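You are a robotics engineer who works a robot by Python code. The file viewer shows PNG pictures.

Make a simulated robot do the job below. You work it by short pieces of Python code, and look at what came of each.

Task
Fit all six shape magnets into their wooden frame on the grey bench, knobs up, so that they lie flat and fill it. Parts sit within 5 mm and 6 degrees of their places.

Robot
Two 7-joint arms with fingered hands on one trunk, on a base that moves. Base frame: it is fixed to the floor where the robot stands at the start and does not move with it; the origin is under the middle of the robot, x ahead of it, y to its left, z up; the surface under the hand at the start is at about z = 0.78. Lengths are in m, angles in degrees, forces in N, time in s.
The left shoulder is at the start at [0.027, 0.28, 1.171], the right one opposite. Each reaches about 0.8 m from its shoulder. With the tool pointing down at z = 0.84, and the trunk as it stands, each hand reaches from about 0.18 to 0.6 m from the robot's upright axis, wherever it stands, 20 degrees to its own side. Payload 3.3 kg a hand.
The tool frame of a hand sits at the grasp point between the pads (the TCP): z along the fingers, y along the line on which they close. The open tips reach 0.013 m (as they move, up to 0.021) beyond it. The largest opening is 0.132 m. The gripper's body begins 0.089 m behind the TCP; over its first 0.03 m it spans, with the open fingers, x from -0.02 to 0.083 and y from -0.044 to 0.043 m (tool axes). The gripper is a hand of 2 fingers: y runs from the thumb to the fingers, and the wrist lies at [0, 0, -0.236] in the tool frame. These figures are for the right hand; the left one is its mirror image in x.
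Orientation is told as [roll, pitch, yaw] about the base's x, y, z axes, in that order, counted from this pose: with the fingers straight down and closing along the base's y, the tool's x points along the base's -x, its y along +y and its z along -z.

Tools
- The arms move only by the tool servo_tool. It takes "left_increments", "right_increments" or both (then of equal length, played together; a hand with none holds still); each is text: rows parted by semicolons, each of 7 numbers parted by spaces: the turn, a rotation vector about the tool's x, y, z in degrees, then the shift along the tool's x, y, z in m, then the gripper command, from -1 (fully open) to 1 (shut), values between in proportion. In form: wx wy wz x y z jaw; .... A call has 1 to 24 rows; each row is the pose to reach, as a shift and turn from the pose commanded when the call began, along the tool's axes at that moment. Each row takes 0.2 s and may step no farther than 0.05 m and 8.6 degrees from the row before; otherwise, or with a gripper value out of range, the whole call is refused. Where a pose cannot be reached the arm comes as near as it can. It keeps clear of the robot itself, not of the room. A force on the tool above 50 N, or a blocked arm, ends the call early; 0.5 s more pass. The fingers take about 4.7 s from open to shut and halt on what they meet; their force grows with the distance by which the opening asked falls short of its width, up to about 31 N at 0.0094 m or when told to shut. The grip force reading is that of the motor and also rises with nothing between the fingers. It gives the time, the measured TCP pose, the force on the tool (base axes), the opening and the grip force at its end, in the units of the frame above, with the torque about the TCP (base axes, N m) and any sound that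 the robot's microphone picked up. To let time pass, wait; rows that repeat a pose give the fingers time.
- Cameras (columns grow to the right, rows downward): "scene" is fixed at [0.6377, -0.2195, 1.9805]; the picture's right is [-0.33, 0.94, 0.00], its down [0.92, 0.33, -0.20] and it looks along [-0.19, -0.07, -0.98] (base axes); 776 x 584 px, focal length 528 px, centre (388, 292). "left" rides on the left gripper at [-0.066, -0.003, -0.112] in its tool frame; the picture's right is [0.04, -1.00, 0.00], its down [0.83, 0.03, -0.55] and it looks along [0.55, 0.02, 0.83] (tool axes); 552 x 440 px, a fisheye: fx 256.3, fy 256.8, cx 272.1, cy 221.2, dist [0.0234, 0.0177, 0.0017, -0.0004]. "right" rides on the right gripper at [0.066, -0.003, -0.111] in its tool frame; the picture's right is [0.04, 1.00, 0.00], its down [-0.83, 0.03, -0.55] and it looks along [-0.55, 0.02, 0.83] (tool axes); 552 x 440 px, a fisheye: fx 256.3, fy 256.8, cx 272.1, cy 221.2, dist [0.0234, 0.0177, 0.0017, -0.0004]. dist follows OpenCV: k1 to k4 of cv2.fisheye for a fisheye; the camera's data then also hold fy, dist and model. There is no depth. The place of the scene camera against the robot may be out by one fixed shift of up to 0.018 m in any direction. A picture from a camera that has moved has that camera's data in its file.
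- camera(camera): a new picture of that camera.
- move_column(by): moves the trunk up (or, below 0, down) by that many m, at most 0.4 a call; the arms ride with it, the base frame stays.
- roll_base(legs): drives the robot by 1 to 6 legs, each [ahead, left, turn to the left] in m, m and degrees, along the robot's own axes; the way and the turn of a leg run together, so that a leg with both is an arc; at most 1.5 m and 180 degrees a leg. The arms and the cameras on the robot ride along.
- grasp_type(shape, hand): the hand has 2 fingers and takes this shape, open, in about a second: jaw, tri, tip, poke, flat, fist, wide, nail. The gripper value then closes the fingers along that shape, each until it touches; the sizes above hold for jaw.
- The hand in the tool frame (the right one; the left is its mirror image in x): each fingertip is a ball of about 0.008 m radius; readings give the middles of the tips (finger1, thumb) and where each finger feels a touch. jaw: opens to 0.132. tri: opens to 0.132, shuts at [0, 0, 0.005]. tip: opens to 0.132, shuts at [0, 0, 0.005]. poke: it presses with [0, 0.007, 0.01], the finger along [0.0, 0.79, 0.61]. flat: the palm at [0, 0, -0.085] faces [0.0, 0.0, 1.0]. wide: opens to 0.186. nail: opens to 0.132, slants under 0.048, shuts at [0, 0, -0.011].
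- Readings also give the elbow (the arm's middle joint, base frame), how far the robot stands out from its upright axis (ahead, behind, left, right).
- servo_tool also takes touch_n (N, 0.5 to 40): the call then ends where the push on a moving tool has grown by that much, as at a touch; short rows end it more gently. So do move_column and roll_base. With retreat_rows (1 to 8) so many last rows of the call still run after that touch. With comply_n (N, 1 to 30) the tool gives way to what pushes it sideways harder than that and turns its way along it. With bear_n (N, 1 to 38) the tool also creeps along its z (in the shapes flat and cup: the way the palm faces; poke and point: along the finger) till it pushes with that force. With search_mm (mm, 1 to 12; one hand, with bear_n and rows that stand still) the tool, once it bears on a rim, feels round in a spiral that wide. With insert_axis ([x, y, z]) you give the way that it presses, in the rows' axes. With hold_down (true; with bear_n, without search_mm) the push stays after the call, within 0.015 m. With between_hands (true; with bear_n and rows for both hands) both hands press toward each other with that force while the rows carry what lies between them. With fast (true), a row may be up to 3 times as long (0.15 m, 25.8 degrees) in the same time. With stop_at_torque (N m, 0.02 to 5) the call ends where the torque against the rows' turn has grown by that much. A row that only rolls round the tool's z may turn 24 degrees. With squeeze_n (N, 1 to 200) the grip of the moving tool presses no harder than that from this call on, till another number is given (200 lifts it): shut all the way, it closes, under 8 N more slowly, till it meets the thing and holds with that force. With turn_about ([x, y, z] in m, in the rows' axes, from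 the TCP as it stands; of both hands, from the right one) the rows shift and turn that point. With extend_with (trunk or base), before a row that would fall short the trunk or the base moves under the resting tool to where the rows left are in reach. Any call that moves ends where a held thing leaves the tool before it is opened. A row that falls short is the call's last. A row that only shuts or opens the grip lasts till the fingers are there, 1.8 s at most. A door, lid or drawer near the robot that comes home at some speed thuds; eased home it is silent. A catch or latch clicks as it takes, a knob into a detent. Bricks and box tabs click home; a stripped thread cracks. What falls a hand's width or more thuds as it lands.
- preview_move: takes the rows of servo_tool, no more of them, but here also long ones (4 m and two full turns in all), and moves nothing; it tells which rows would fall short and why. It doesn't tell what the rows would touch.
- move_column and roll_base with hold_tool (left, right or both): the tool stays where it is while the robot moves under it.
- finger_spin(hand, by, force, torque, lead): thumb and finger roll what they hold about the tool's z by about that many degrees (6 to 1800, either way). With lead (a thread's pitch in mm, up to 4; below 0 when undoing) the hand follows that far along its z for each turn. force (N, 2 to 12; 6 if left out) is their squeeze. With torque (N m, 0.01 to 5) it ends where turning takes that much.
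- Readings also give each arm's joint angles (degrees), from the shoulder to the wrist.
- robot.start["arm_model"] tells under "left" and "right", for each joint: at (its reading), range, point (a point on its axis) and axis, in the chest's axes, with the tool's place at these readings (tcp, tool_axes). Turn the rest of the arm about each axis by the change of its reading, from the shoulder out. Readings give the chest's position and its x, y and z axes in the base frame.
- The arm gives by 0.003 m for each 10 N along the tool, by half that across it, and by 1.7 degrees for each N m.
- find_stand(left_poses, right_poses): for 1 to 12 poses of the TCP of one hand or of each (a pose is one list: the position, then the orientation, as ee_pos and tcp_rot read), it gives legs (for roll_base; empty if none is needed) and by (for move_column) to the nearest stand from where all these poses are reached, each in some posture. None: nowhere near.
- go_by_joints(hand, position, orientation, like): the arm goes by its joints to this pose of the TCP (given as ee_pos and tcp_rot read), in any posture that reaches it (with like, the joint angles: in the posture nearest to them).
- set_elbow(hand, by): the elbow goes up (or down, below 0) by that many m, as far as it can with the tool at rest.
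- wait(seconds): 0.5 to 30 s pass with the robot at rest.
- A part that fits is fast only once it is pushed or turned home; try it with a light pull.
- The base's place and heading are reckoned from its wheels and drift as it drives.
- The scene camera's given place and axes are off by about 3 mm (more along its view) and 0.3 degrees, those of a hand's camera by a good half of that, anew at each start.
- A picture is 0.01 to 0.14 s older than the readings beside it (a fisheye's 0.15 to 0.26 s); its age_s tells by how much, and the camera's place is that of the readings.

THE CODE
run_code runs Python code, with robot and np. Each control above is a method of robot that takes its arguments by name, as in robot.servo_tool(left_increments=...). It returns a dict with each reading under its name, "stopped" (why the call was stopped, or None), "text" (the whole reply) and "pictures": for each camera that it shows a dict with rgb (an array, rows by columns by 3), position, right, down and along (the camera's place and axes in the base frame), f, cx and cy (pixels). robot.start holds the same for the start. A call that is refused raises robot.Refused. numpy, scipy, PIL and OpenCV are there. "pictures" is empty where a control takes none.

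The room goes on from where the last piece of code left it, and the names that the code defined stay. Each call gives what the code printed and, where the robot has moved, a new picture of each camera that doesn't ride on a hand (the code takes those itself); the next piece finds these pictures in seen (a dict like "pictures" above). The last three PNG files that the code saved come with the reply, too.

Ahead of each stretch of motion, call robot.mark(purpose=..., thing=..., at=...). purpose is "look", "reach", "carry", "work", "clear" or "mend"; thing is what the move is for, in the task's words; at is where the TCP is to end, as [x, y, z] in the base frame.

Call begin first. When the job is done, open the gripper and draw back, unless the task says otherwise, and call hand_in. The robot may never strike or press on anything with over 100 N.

Request:
begin()

```text
The code runs in /workdir/runs/start0.
time: 0.0
left_ee_pos: [0.3467, -0.002, 1.0396]
left_tcp_rot: [0.1, 0.1, 0.0]
left_wrist_force: [0.6, -0.7, -0.5]
left_moment: [-0.03, -0.03, 0.01]
left_gripper_width: 0.132
left_grip_force: 0.1
left_shape: jaw
left_fingertips: [[0.0, 0.0739, 0.0054], [-0.0002, -0.0749, 0.0051]]
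left_joint angles: [128.2, -11.9, -98.0, 76.0, -83.7, 38.1, -92.6]
left_elbow: [0.2523, 0.1909, 1.3316]
right_ee_pos: [0.4119, -0.3895, 1.0641]
right_tcp_rot: [0.2, 0.1, 0.0]
right_wrist_force: [-0.5, 0.3, -0.5]
right_moment: [0.01, -0.02, -0.02]
right_gripper_width: 0.1322
right_grip_force: 0.1
right_shape: jaw
right_fingertips: [[-0.0002, 0.0734, 0.0057], [0.0004, -0.0734, 0.0053]]
right_joint angles: [133.2, -12.6, 112.1, 84.1, 83.7, 40.9, 114.2]
right_elbow: [0.2519, -0.2441, 1.3548]
trunk travel left (down, up): [-0.453, 0.308]
robot x, y, heading: [0.002, -0.0006, -0.0]
stands out: [0.46, 0.28, 0.34, 0.474]
chest position: [0.0116, -0.0014, 1.1711]
chest axes: [[0.9993, 0.0, -0.0363], [0.0, 1.0, 0.0013], [0.0363, -0.0013, 0.9993]]
at 0 s; pictures: scene
```

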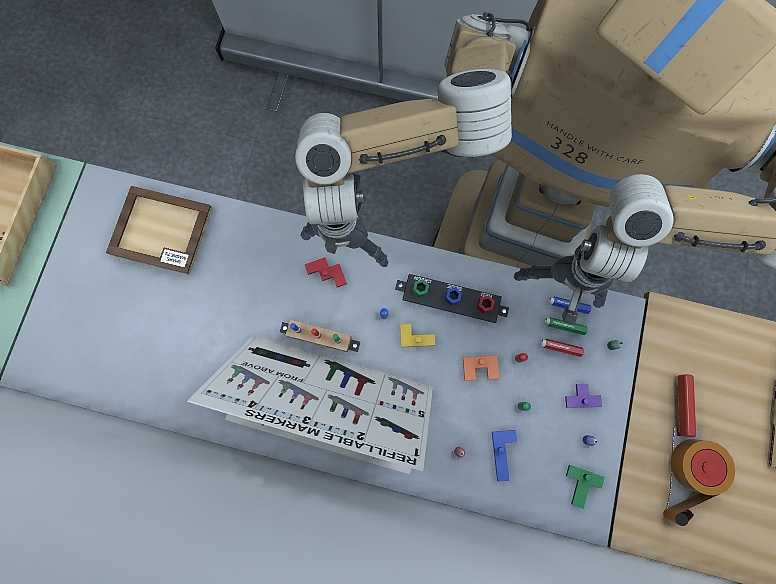

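```python
from PIL import Image
import cv2, json
print({k:v for k,v in robot.start.items() if k not in('pictures','text','arm_model')})
print(robot.start['arm_model'])
P={}
for c in ['scene','left','right']:
    r=robot.camera(camera=c); P[c]=r['pictures'][c]
    print(c,{k:v for k,v in P[c].items() if k!='rgb'})
def save(a,name,s=1,box=None):
    im=Image.fromarray(np.asarray(a).astype(np.uint8))
    if box: im=im.crop(box)
    if s!=1: im=im.resize((int(im.width*s),int(im.height*s)),Image.BICUBIC)
    im.save(name)
save(P['scene']['rgb'],'s.png',2)
save(P['left']['rgb'],'l.png',2)
save(P['right']['rgb'],'r.png',2)
```

```text
{'stopped': None, 'time': 0.0, 'left_ee_pos': [0.3467, -0.002, 1.0396], 'left_tcp_rot': [0.1, 0.1, 0.0], 'left_wrist_force': [0.6, -0.7, -0.5], 'left_moment': [-0.03, -0.03, 0.01], 'left_gripper_width': 0.132, 'left_grip_force': 0.1, 'left_shape': 'jaw', 'left_fingertips': [[0.0, 0.0739, 0.0054], [-0.0002, -0.0749, 0.0051]], 'left_joint angles': [128.2, -11.9, -98.0, 76.0, -83.7, 38.1, -92.6], 'left_elbow': [0.2523, 0.1909, 1.3316], 'right_ee_pos': [0.4119, -0.3895, 1.0641], 'right_tcp_rot': [0.2, 0.1, 0.0], 'right_wrist_force': [-0.5, 0.3, -0.5], 'right_moment': [0.01, -0.02, -0.02], 'right_gripper_width': 0.1322, 'right_grip_force': 0.1, 'right_shape': 'jaw', 'right_fingertips': [[-0.0002, 0.0734, 0.0057], [0.0004, -0.0734, 0.0053]], 'right_joint angles': [133.2, -12.6, 112.1, 84.1, 83.7, 40.9, 114.2], 'right_elbow': [0.2519, -0.2441, 1.3548], 'trunk travel left (down, up)': [-0.453, 0.308], 'robot x, y, heading': [0.002, -0.0006, -0.0], 'stands out': [0.46, 0.28, 0.34, 0.474], 'chest position': [0.0116, -0.0014, 1.1711], 'chest axes': [[0.9993, 0.0, -0.0363], [0.0, 1.0, 0.0013], [0.0363, -0.0013, 0.9993]]}
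{'left': {'at': [128.17, -11.88, -98.03, 75.97, -83.74, 38.08, -92.58], 'range': [[-66.0, 170.0], [-23.0, 147.0], [-147.0, 147.0], [2.0, 144.0], [-84.0, 84.0], [-115.0, 115.0], [-172.0, 172.0]], 'point': [[0.0154, 0.2157, 0.0006], [0.0154, 0.2818, 0.0005], [0.0824, 0.2638, 0.0536], [0.2367, 0.1946, 0.1709], [0.281, -0.0005, 0.1733], [0.3268, 0.0015, 0.1193], [0.3289, 0.0014, 0.0643]], 'axis': [[0.0, -1.0, 0.0013], [-0.621, 0.0011, 0.7838], [-0.767, 0.2051, -0.608], [0.6375, 0.1357, -0.7584], [-0.7618, -0.0359, -0.6468], [-0.0448, 0.999, -0.0027], [-0.0387, 0.0009, 0.9992]], 'slides': [False, False, False, False, False, False, False], 'tcp': [0.3359, 0.0012, -0.1169], 'tool_axes': [[-0.9992, 0.0001, -0.0387], [0.0001, 1.0, -0.0009], [0.0387, -0.0009, -0.9992]]}, 'right': {'at': [133.21, -12.61, 112.05, 84.13, 83.74, 40.88, 114.19], 'range': [[-66.0, 170.0], [-23.0, 147.0], [-147.0, 147.0], [2.0, 144.0], [-84.0, 84.0], [-115.0, 115.0], [-172.0, 172.0]], 'point': [[0.0154, -0.2126, 0.0011], [0.0154, -0.2787, 0.0012], [0.0773, -0.2595, 0.0598], [0.2332, -0.2404, 0.1927], [0.3462, -0.4054, 0.1995], [0.3905, -0.3865, 0.1477], [0.3926, -0.3865, 0.0927]], 'axis': [[0.0, -1.0, 0.0013], [0.6875, -0.001, -0.7262], [0.7087, 0.2192, 0.6706], [0.5776, 0.3654, -0.7299], [0.6636, 0.3106, 0.6806], [-0.4096, 0.9121, -0.0168], [0.039, -0.0009, -0.9992]], 'slides': [False, False, False, False, False, False, False], 'tcp': [0.3997, -0.3867, -0.0885], 'tool_axes': [[-0.9992, -0.0003, -0.039], [-0.0002, 1.0, -0.0009], [0.039, -0.0009, -0.9992]]}}
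scene {'position': array([ 0.6377, -0.2195,  1.9805]), 'right': array([-0.3325,  0.9431,  0.    ]), 'down': array([ 0.9234,  0.3256, -0.2031]), 'along': array([-0.1916, -0.0675, -0.9792]), 'f': 527.8, 'cx': 388.0, 'cy': 292.0, 'age_s': 0.065}
left {'position': array([ 0.4131, -0.0046,  1.1507]), 'right': array([-0.042 , -0.9992, -0.0029]), 'down': array([-0.8314,  0.0334,  0.5547]), 'along': array([-0.5542,  0.0258, -0.832 ]), 'f': 256.3, 'cx': 272.1, 'cy': 221.2, 'fy': 256.8, 'dist': array([ 0.0234,  0.0177,  0.0017, -0.0004]), 'model': 'fisheye', 'age_s': 0.24}
right {'position': array([ 0.3467, -0.3919,  1.1759]), 'right': array([-0.042 ,  0.9992,  0.0025]), 'down': array([0.8335, 0.0337, 0.5516]), 'along': array([ 0.5509,  0.0253, -0.8342]), 'f': 256.3, 'cx': 272.1, 'cy': 221.2, 'fy': 256.8, 'dist': array([ 0.0234,  0.0177,  0.0017, -0.0004]), 'model': 'fisheye', 'age_s': 0.199}
at 0 s; pictures: s.png, l.png, r.png
```

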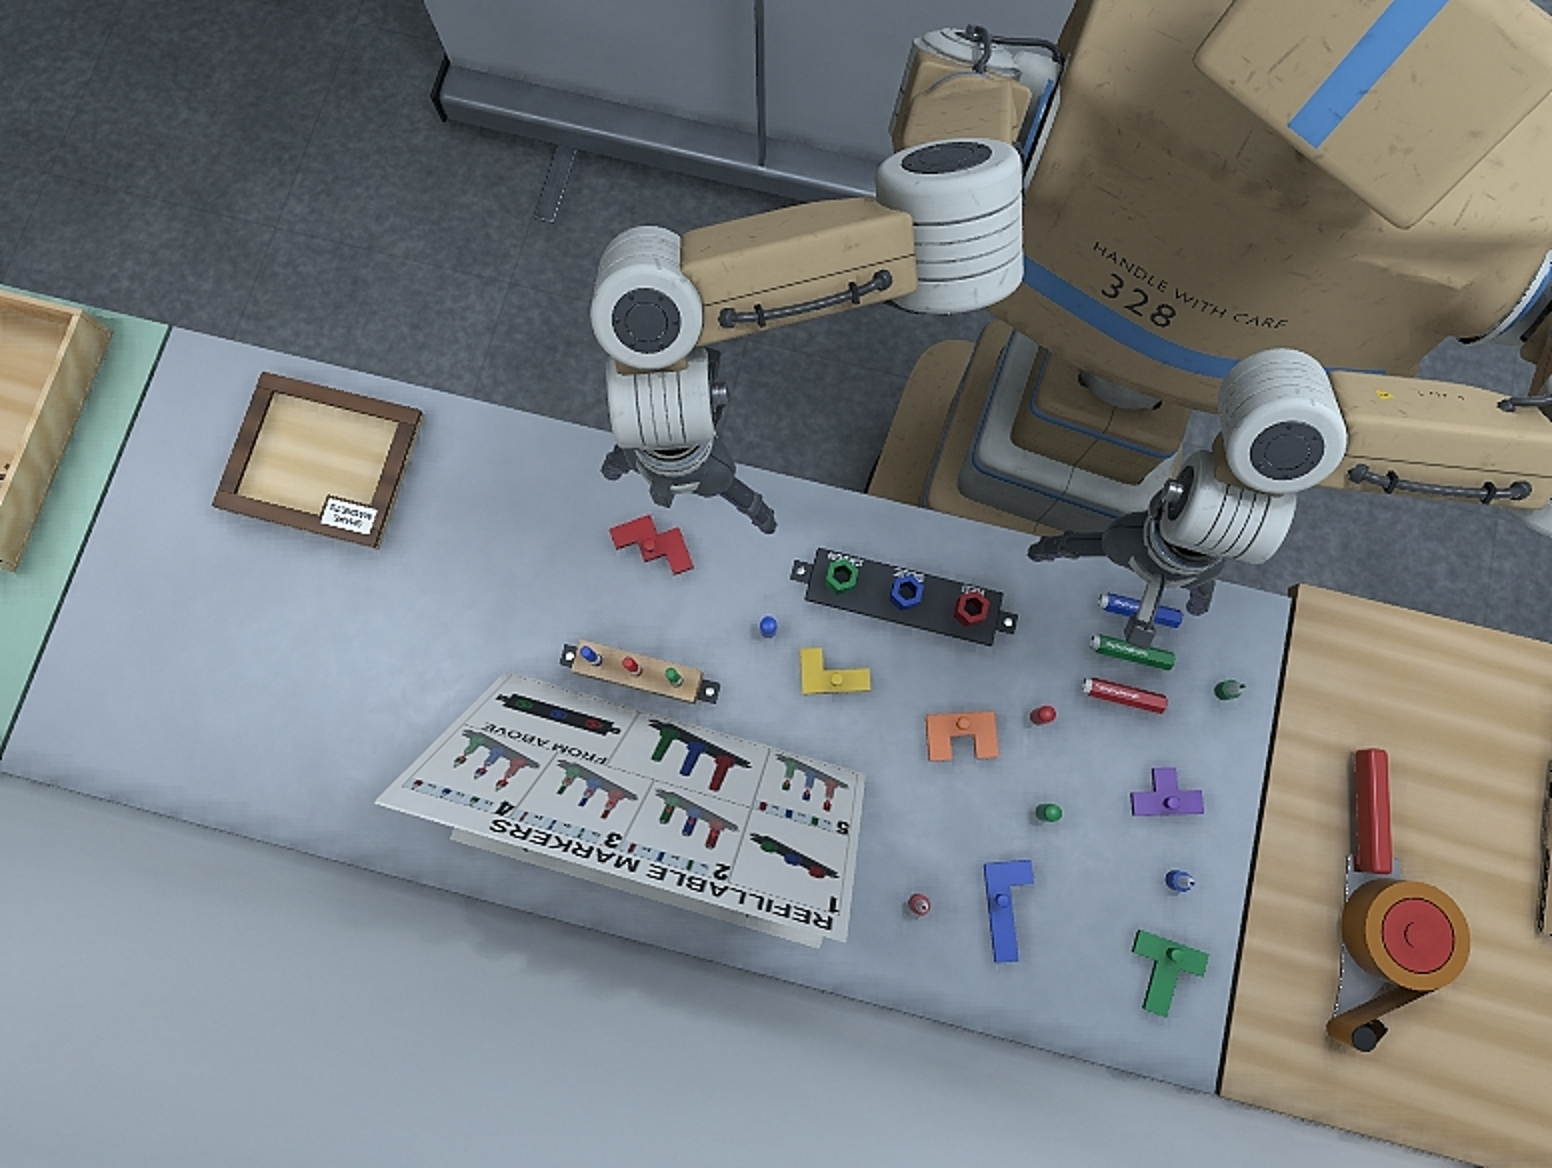

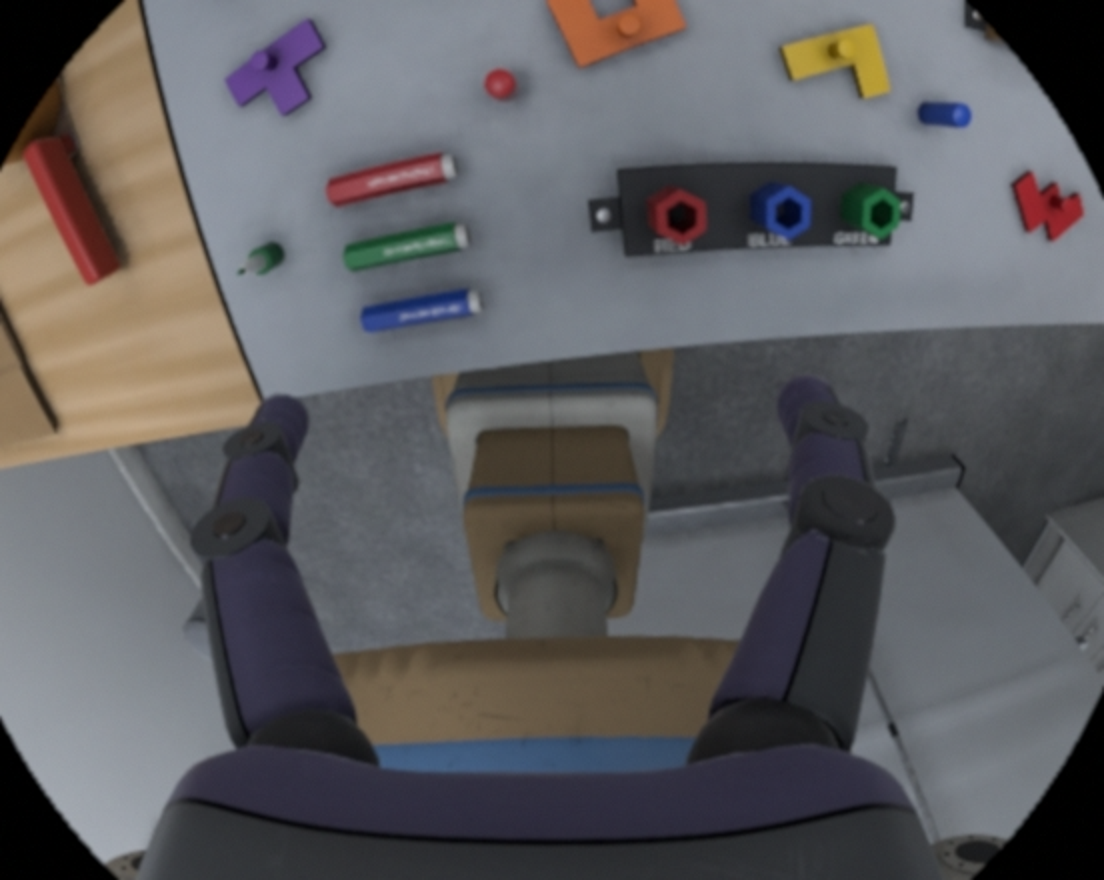

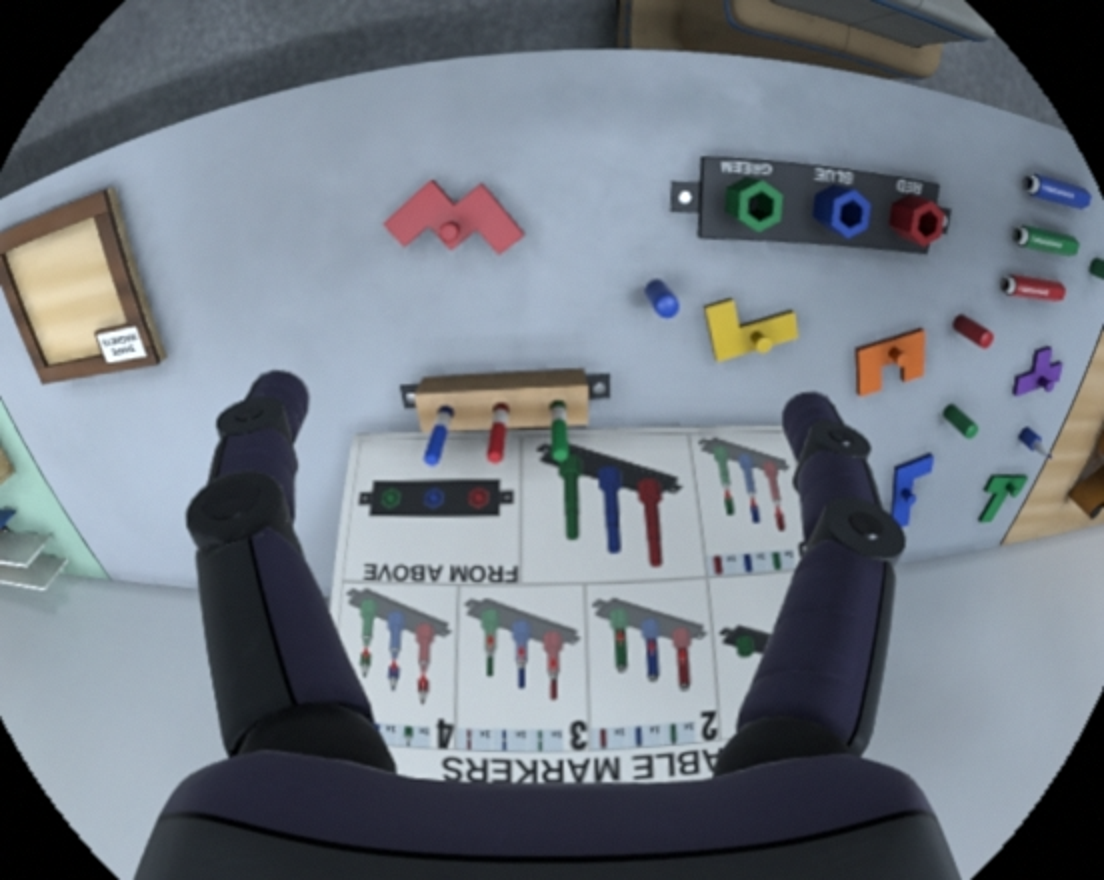

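```python
from scipy.spatial.transform import Rotation as Rot
def proj(p,X):
    X=np.asarray(X,float); d=X-p['position']
    x=d@p['right']; y=d@p['down']; z=d@p['along']
    if p.get('model')=='fisheye':
        r=np.hypot(x,y); th=np.arctan2(r,z); k=p['dist']
        td=th*(1+k[0]*th**2+k[1]*th**4+k[2]*th**6+k[3]*th**8)
        s=td/np.maximum(r,1e-12)
        return np.stack([p['f']*x*s+p['cx'],p['fy']*y*s+p['cy']],-1)
    return np.stack([p['f']*x/z+p['cx'],p['f']*y/z+p['cy']],-1)
def ray(p,uv):
    uv=np.asarray(uv,float)
    a=(uv[...,0]-p['cx'])/p['f']; b=(uv[...,1]-p['cy'])/p.get('fy',p['f'])
    if p.get('model')=='fisheye':
        td=np.hypot(a,b); th=td.copy(); k=p['dist']
        for _ in range(30):
            th=td/(1+k[0]*th**2+k[1]*th**4+k[2]*th**6+k[3]*th**8)
        s=np.sin(th)/np.maximum(td,1e-12); x=a*s;y=b*s;z=np.cos(th)
    else: x=a;y=b;z=np.ones_like(a)
    d=x[...,None]*p['right']+y[...,None]*p['down']+z[...,None]*p['along']
    return d/np.linalg.norm(d,axis=-1,keepdims=True)
def onz(p,uv,z):
    d=ray(p,uv); t=(z-p['position'][2])/d[...,2]
    return p['position']+d*t[...,None]
def tri(obs):
    A=np.zeros((3,3));b=np.zeros(3)
    for p,uv in obs:
        d=ray(p,np.array(uv,float)); M=np.eye(3)-np.outer(d,d); A+=M; b+=M@p['position']
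    X=np.linalg.solve(A,b)
    return X,[np.round(proj(p,X)-np.array(uv),1).tolist() for p,uv in obs]
def ortho(p,x0,x1,y0,y1,z,res=0.001,grid=0.05,name=None):
    # picture: columns = +y, rows = +x (like the scene camera)
    xs=np.arange(x0,x1,res); ys=np.arange(y0,y1,res)
    X=np.stack(np.broadcast_arrays(xs[:,None],ys[None,:],z),-1)
    uv=proj(p,X).astype(np.float32)
    im=cv2.remap(np.ascontiguousarray(p['rgb']).astype(np.uint8),uv[...,0],uv[...,1],cv2.INTER_CUBIC)
    if grid:
        for g in np.arange(np.ceil(x0/grid)*grid,x1,grid):
            r=int(round((g-x0)/res)); cv2.line(im,(0,r),(12,r),(255,255,0),1); cv2.putText(im,'%.2f'%g,(14,r+4),0,0.4,(255,255,0),1)
            for h in np.arange(np.ceil(y0/grid)*grid,y1,grid):
                c=int(round((h-y0)/res)); cv2.circle(im,(c,r),1,(255,255,0),-1)
        for h in np.arange(np.ceil(y0/grid)*grid,y1,grid):
            c=int(round((h-y0)/res)); cv2.line(im,(c,0),(c,12),(255,255,0),1); cv2.putText(im,'%.2f'%h,(c-18,24),0,0.4,(255,255,0),1)
    if name: save(im,name)
    return im
def avgpic(c,n=6):
    ps=[robot.camera(camera=c)['pictures'][c] for _ in range(n)]
    p=dict(ps[-1]); p['rgb']=np.mean([q['rgb'].astype(float) for q in ps],0); 
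    p['sd']=float(np.std([q['rgb'].astype(float) for q in ps],0).mean())
    return p
S0=avgpic('scene');print(S0['sd'])
L0=avgpic('left');R0=avgpic('right');print(L0['sd'],R0['sd'])
ortho(S0,0.15,0.9,-1.05,0.5,0.78,name='o.png')
ortho(S0,0.27,0.53,-0.92,-0.66,0.79,res=0.0003,name='o2.png')
ortho(R0,0.27,0.53,-0.92,-0.66,0.79,res=0.0003,name='o3.png')
print(robot.camera(camera='scene')['text'])
```

```text
0.6936672843657028
1.741664360821163 6.447023492247497
taken
at 0 s; pictures: o.png, o2.png, o3.png
```

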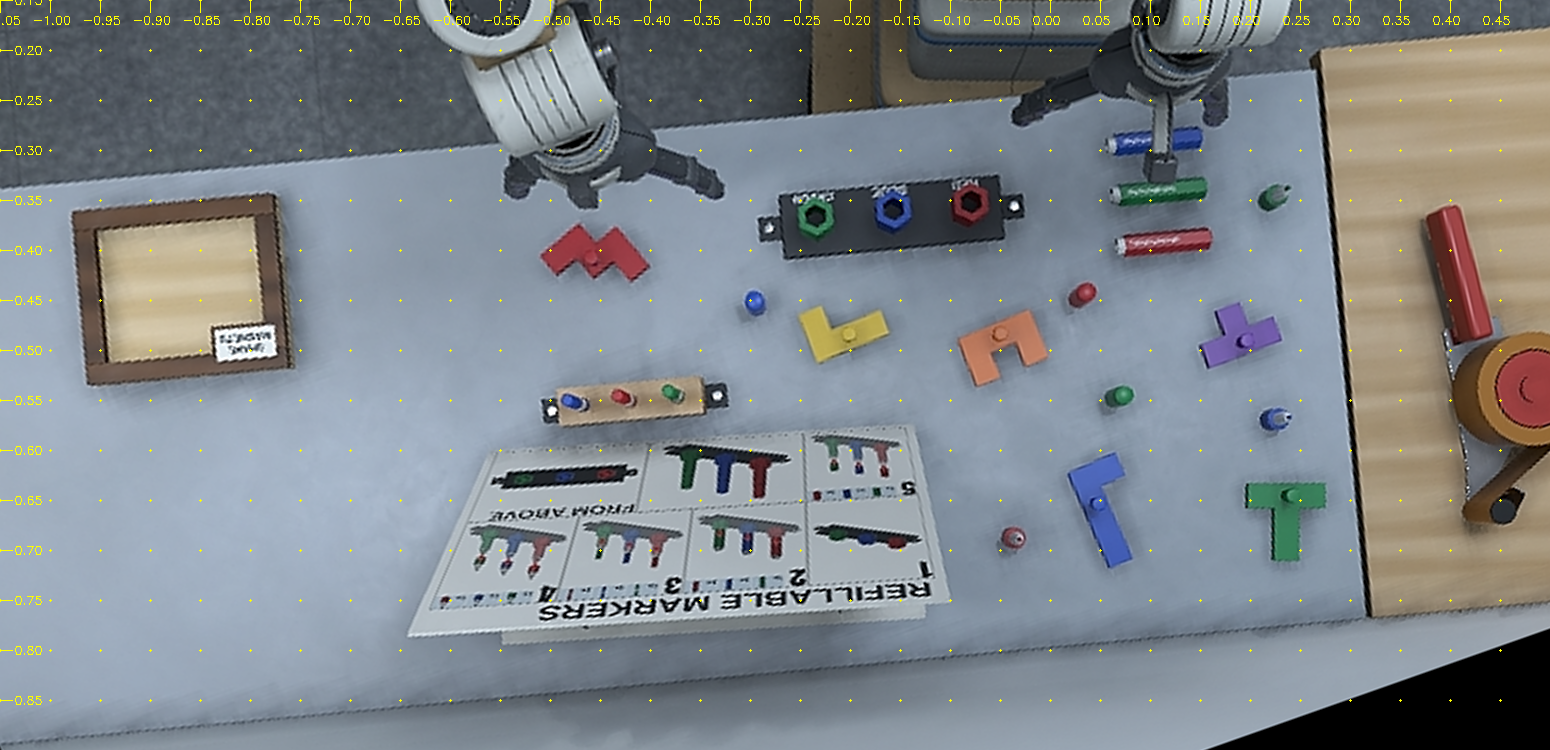

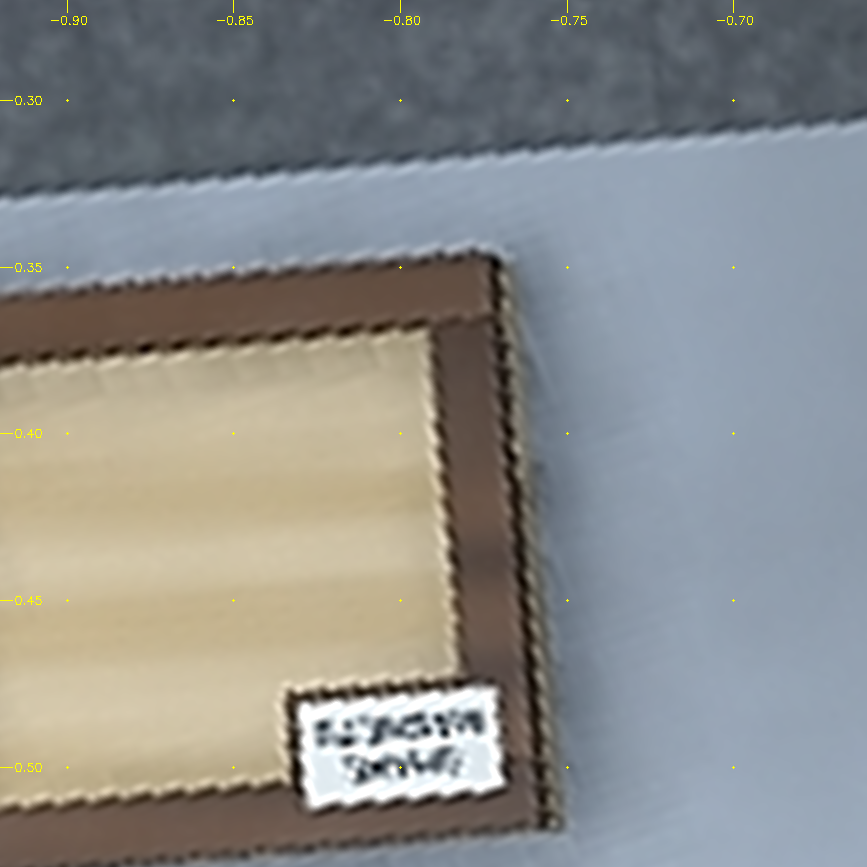

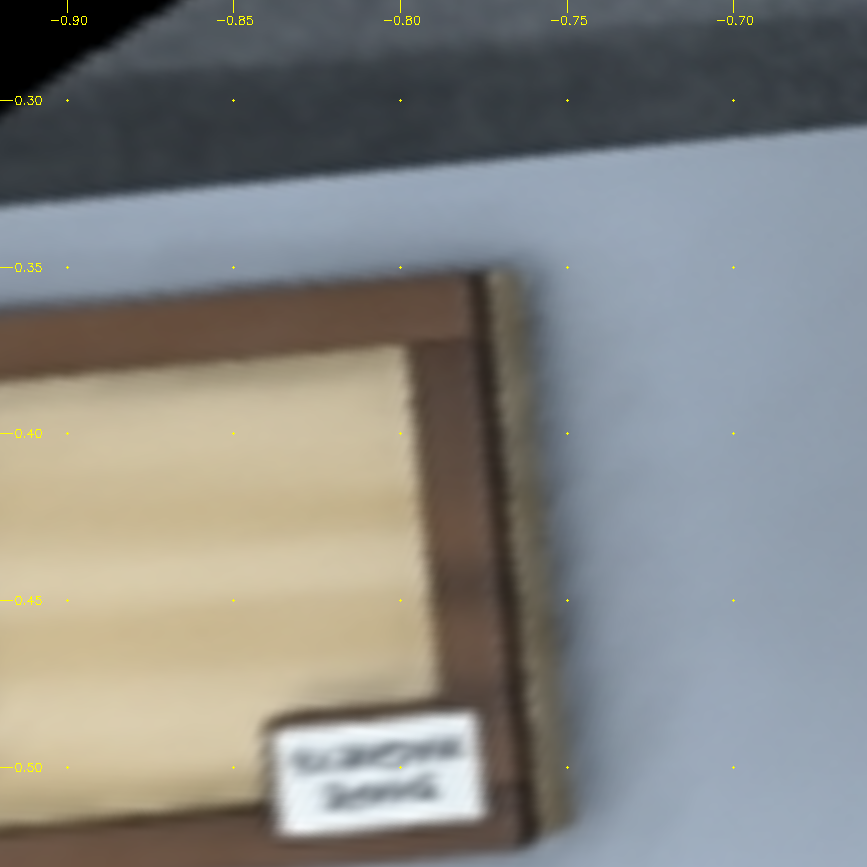

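```python
cen={'red':(0.403,-0.455),'yellow':(0.485,-0.205),'orange':(0.497,-0.048),'purple':(0.487,0.19),'blue':(0.66,0.05),'green':(0.67,0.235)}
for nm,p in [('a',S0),('b',R0),('c',L0)]:
    ims=[ortho(p,c[0]-0.075,c[0]+0.0749,c[1]-0.075,c[1]+0.0749,0.787,res=0.0003,grid=0.02) for c in cen.values()]
    save(np.vstack([np.hstack(ims[:3]),np.hstack(ims[3:])]),nm+'.png')
```

```text
at 0 s; pictures: a.png, b.png, c.png
```

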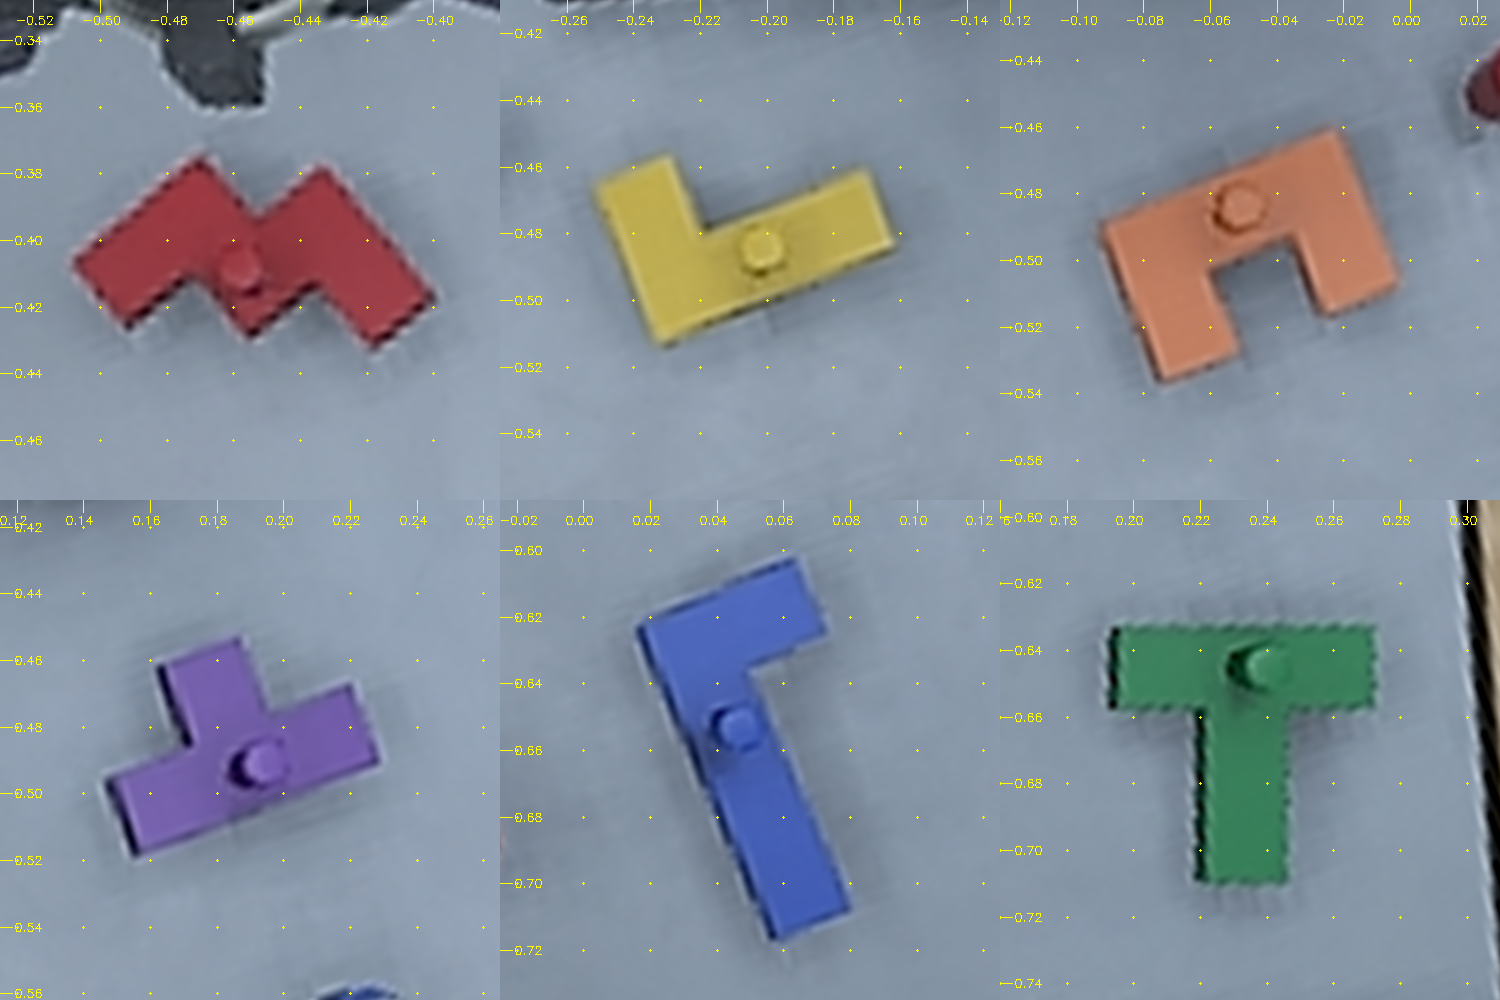

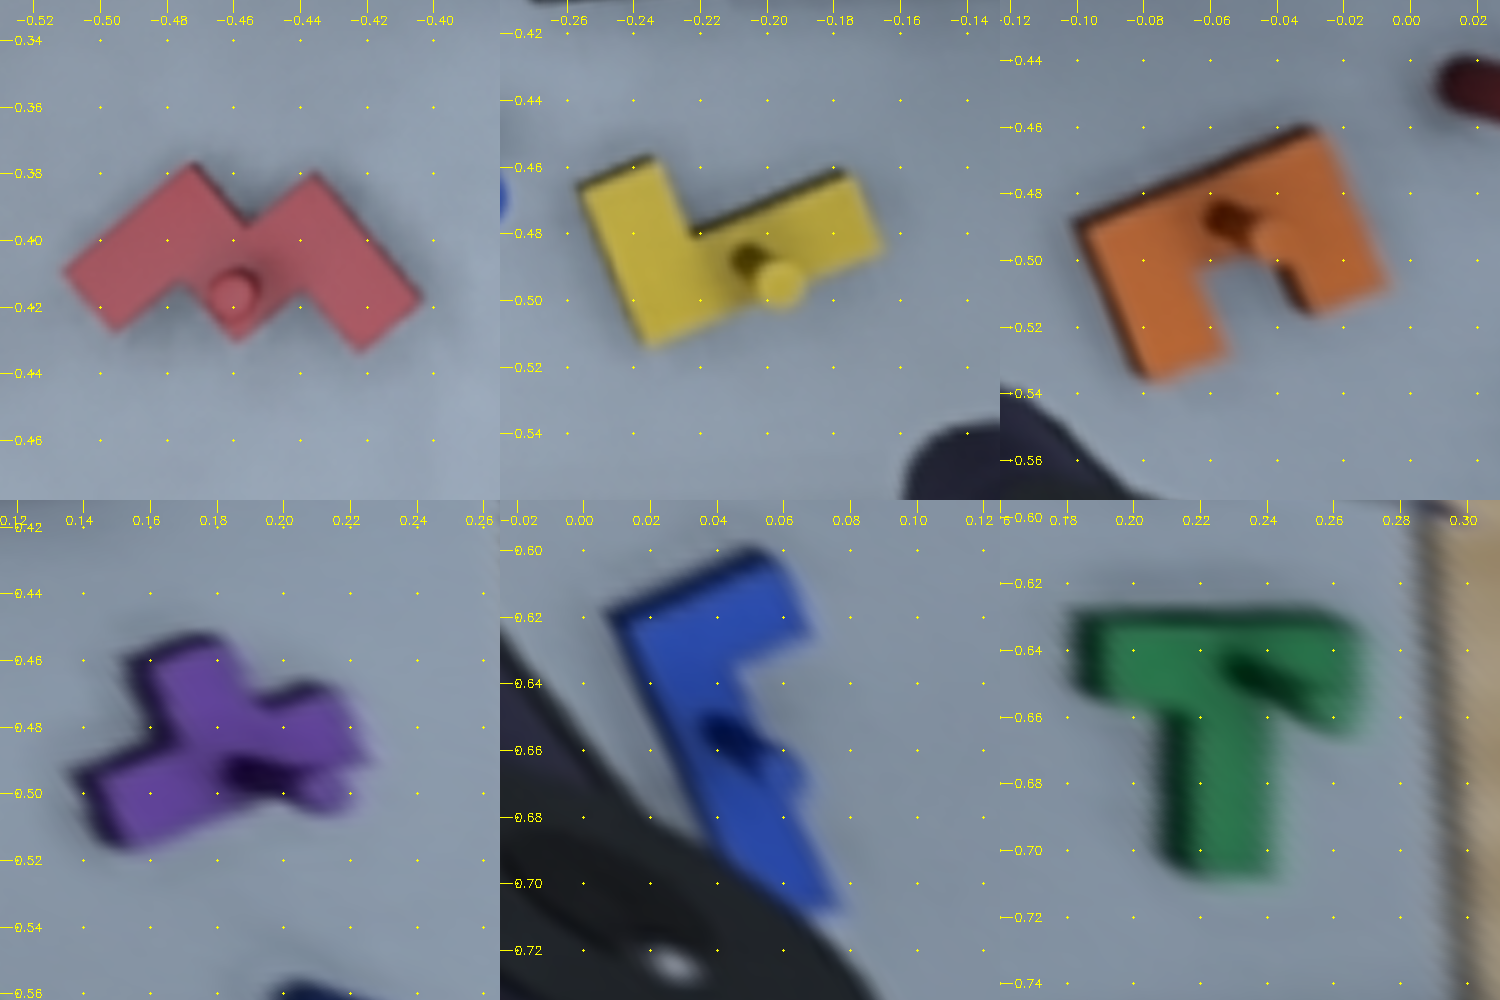

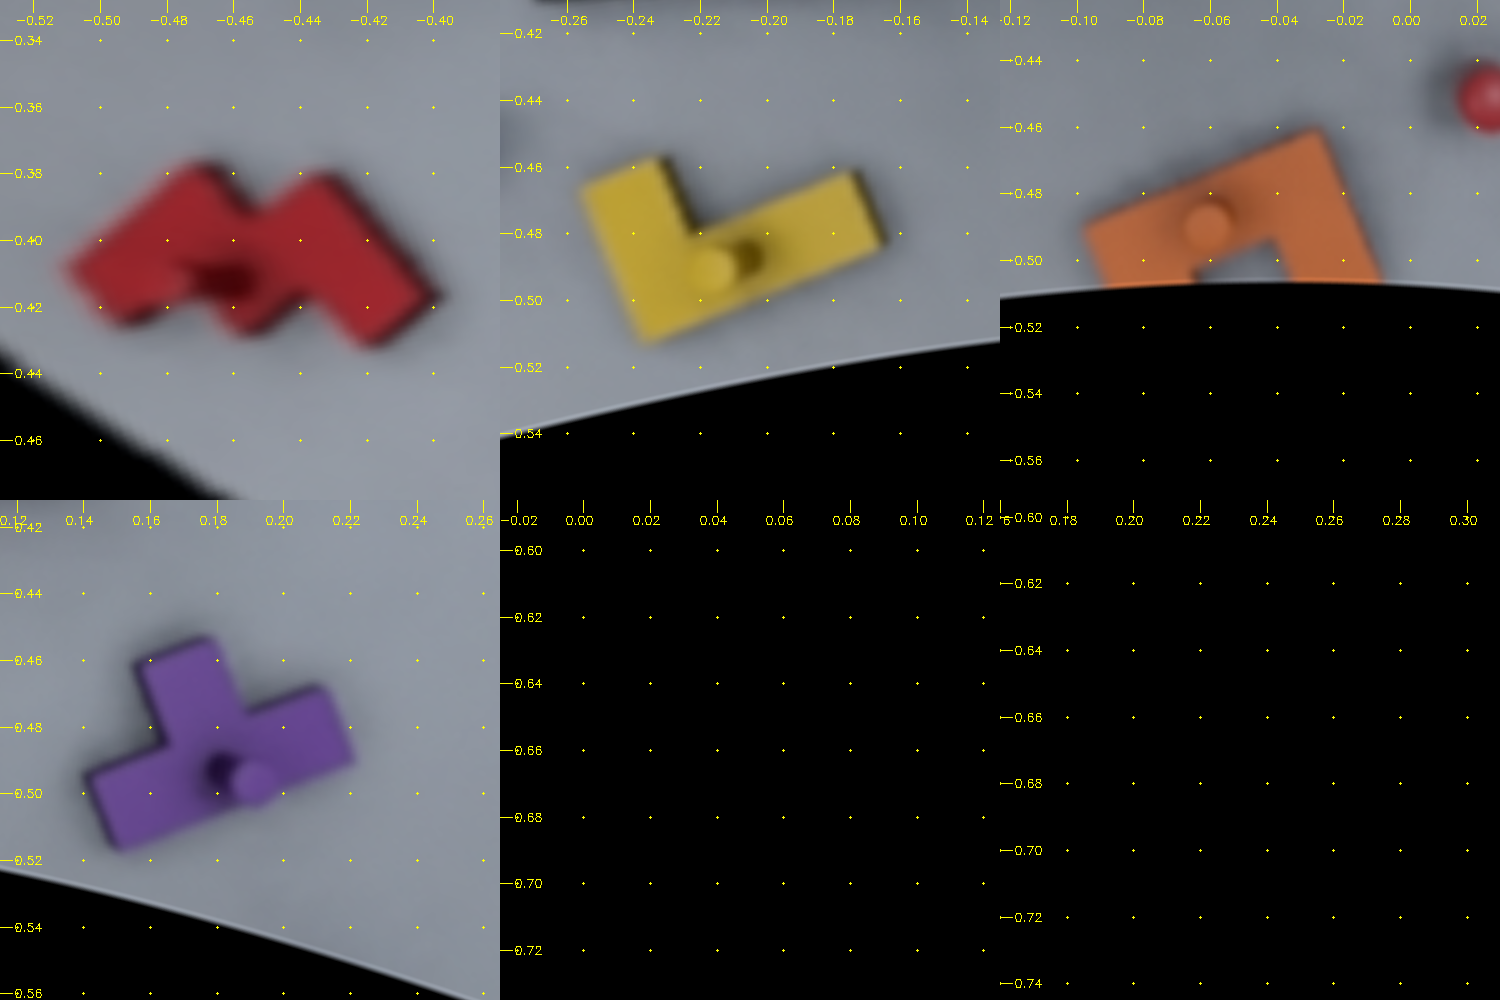

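```python
CELLS={'yellow':[(0,0),(0,-1),(0,1),(-1,-1)],
'orange':[(0,0),(0,-1),(0,1),(1,-1),(1,1)],
'purple':[(0,0),(0,-1),(0,1),(-1,0)],
'blue':[(0,0),(-1,0),(1,0),(2,0),(-1,1)],
'green':[(0,0),(0,-1),(0,1),(1,0),(2,0)],
'red':[(0,0),(0,1),(1,1),(-1,0),(-1,-1)]}
def rotc(c,k):
    for _ in range(k%4): c=(-c[1],c[0])
    return c
free0={(i,j) for i in range(5) for j in range(6)}-{(4,4),(4,5)}
sols=[]
def solve(free,left,acc):
    if not left: sols.append(dict(acc)); return
    t=min(free)
    for n in left:
        for k in range(4):
            cs=[rotc(c,k) for c in CELLS[n]]
            m=min(cs); o=(t[0]-m[0],t[1]-m[1])
            cc={(c[0]+o[0],c[1]+o[1]) for c in cs}
            if cc<=free: solve(free-cc,[x for x in left if x!=n],acc+[(n,(o,k))])
solve(free0,list(CELLS),[])
for s in sols:
    g=[['#']*6 for _ in range(5)]
    for n,(o,k) in s.items():
        for c in CELLS[n]:
            r=rotc(c,k); g[o[0]+r[0]][o[1]+r[1]]=n[0].upper() if c==(0,0) else n[0]
    print(s); print('\n'.join(' '.join(r) for r in g))
def crop(p,X,h=25,s=10):
    u,v=np.round(proj(p,np.array(X))).astype(int)
    im=Image.fromarray(np.clip(p['rgb'],0,255).astype(np.uint8)).crop((u-h,v-h,u+h,v+h)).resize((2*h*s,2*h*s),Image.BICUBIC)
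    return np.array(im)
a=[crop(R0,(0.487,-0.205,0.79)),crop(R0,(0.487,-0.055,0.79)),crop(R0,(0.492,0.185,0.79))]
b=[crop(L0,(0.412,-0.46,0.79)),crop(L0,(0.487,-0.205,0.79)),crop(L0,(0.492,0.185,0.79))]
save(np.vstack([np.hstack(a),np.hstack(b)]),'k.png')
ortho(S0,-0.7,0.4,-1.4,0.3,0.0,res=0.0012,grid=0.1,name='floor.png')
ortho(L0,-0.7,0.4,-1.4,0.3,0.0,res=0.0012,grid=0.1,name='floor2.png')
```

```text
{'purple': ((1, 0), 3), 'blue': ((0, 3), 3), 'yellow': ((1, 5), 1), 'red': ((2, 2), 1), 'green': ((3, 3), 1), 'orange': ((4, 1), 2)}
p b b B b y
P p r r b Y
p r R g y y
o r o G g g
o O o g # #
at 0 s; pictures: k.png, floor.png, floor2.png
```

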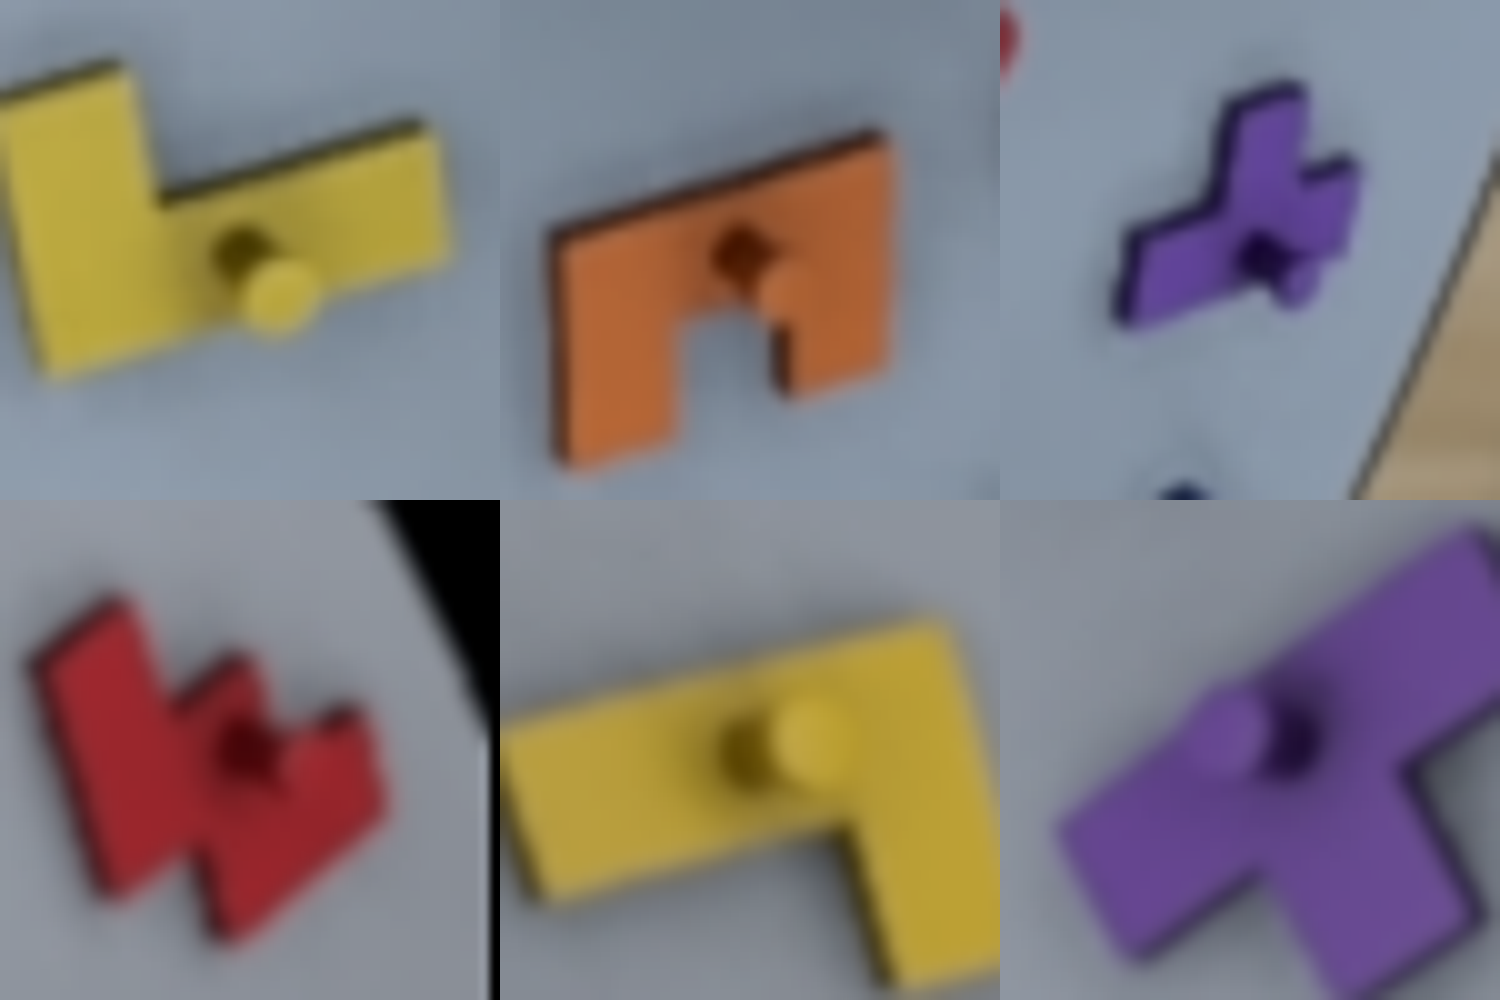

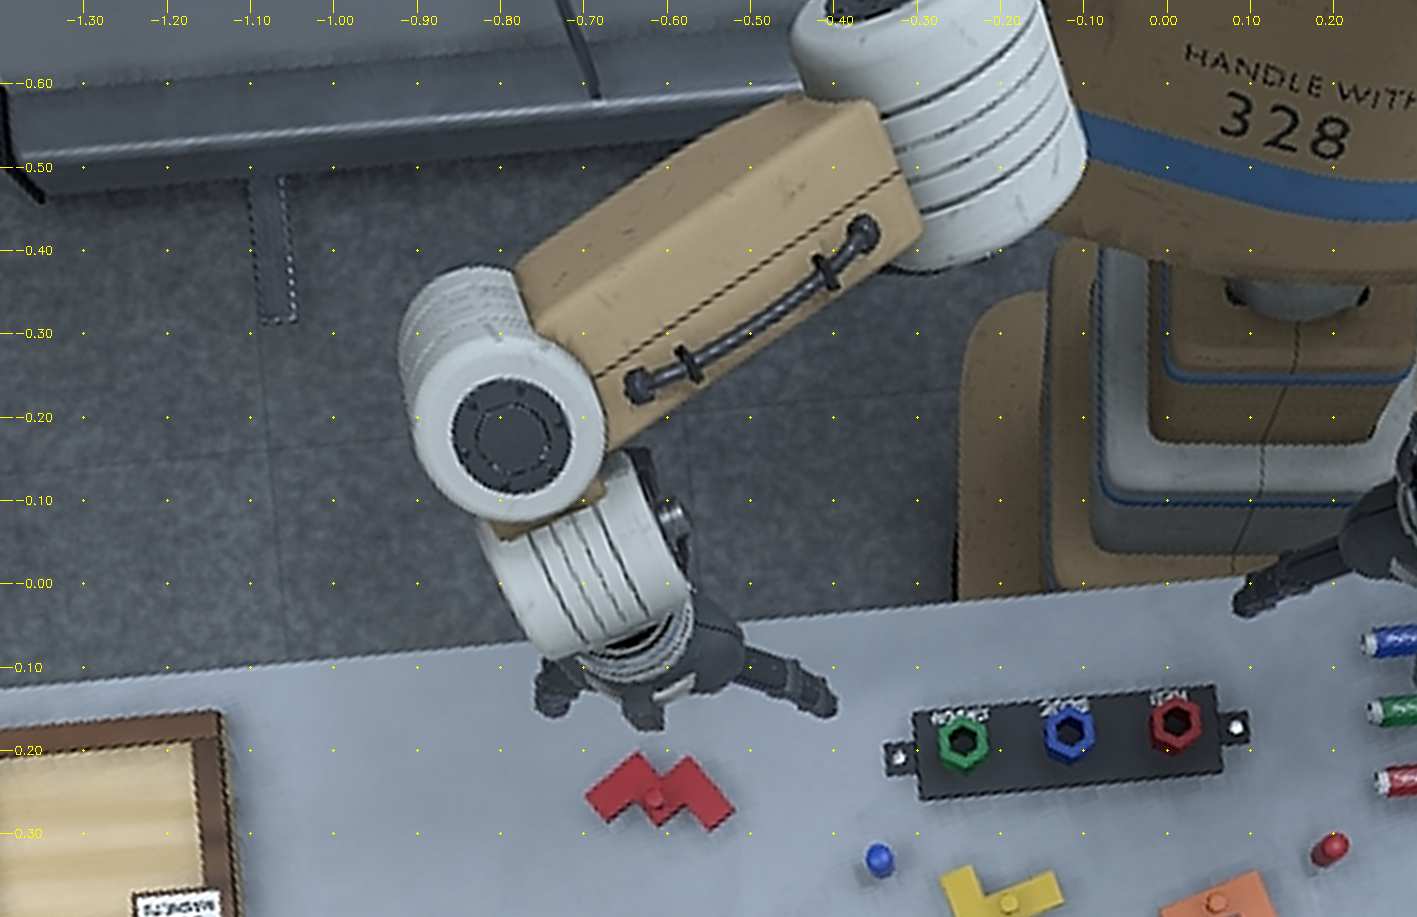

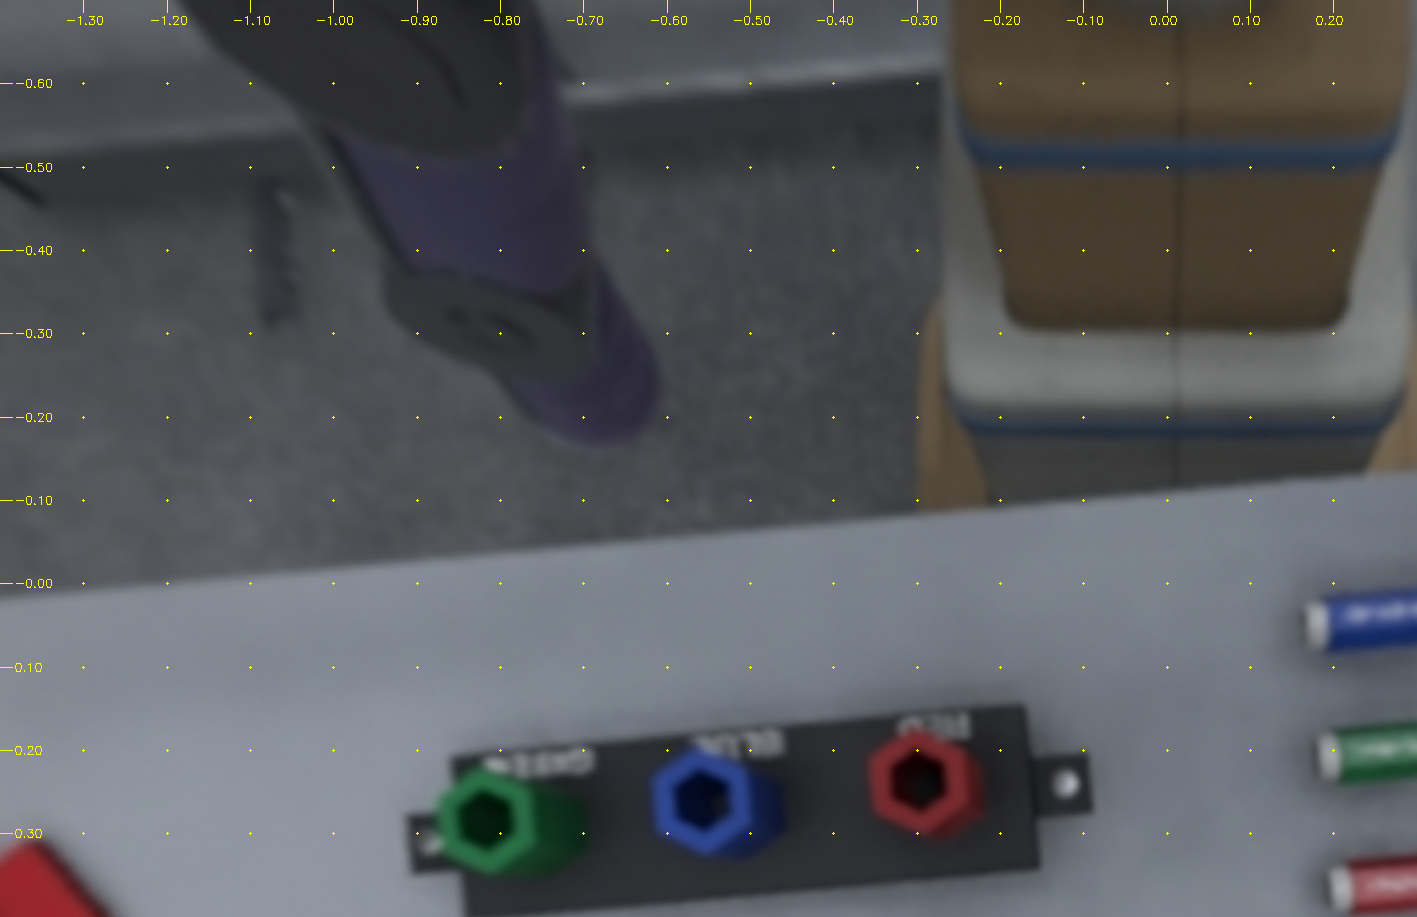

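```python
SOL=sols[0]
ortho(R0,-0.4,0.4,-0.6,0.6,0.2,res=0.001,grid=0.1,name='floor.png')
ortho(L0,-0.4,0.4,-0.6,0.6,0.2,res=0.001,grid=0.1,name='floor2.png')
ortho(S0,-0.4,0.4,-0.6,0.6,0.2,res=0.001,grid=0.1,name='floor3.png')
K0={'red':(0.412,-0.46),'yellow':(0.487,-0.206),'orange':(0.487,-0.056),'purple':(0.493,0.183),'blue':(0.654,0.04),'green':(0.645,0.229)}
for n,k in K0.items():
    for h in ['left','right']:
        try:
            r=robot.find_stand(**{h+'_poses':[[k[0],k[1],0.803,0,0,0],[k[0],k[1],0.9,0,0,0]]})
            print(n,h,r['text'])
        except Exception as e: print(n,h,e)
fp=[[0.39,-0.86,0.815,0,0,0],[0.5,-0.9,0.815,0,0,0],[0.42,-0.8,0.815,0,0,0],[0.42,-0.93,0.815,0,0,0]]
print(robot.find_stand(right_poses=fp)['text'])
print(robot.find_stand(left_poses=fp)['text'])
print(robot.find_stand(left_poses=fp,right_poses=fp)['text'])
```

```text
red left legs: [[0.075, -0.45, 0.0]]
by: 0.0
red right legs: []
by: 0.0
yellow left legs: [[0.075, -0.3, 0.0]]
by: 0.0
yellow right legs: [[0.0, 0.0, 15.0]]
by: 0.0
orange left legs: [[0.075, -0.15, 0.0]]
by: 0.0
orange right legs: [[0.0, 0.0, 15.0]]
by: -0.1
purple left legs: [[0.0, 0.0, -15.0]]
by: 0.0
purple right legs: [[0.0, 0.0, 60.0]]
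by: 0.0
blue left legs: [[0.075, -0.075, 0.0], [0.0, 0.0, -30.0]]
by: 0.0
blue right legs: [[0.0, 0.0, 60.0]]
by: 0.0
green left legs: [[0.075, -0.075, 0.0], [0.0, 0.0, -30.0]]
by: 0.0
green right legs: [[0.0, 0.0, 90.0]]
by: 0.0
legs: [[0.15, -0.3, 0.0]]
by: -0.1
legs: [[0.15, -0.75, 0.0], [0.0, 0.0, -30.0]]
by: 0.0
legs: None
by: None
at 0 s; pictures: scene, floor.png, floor2.png, floor3.png
```

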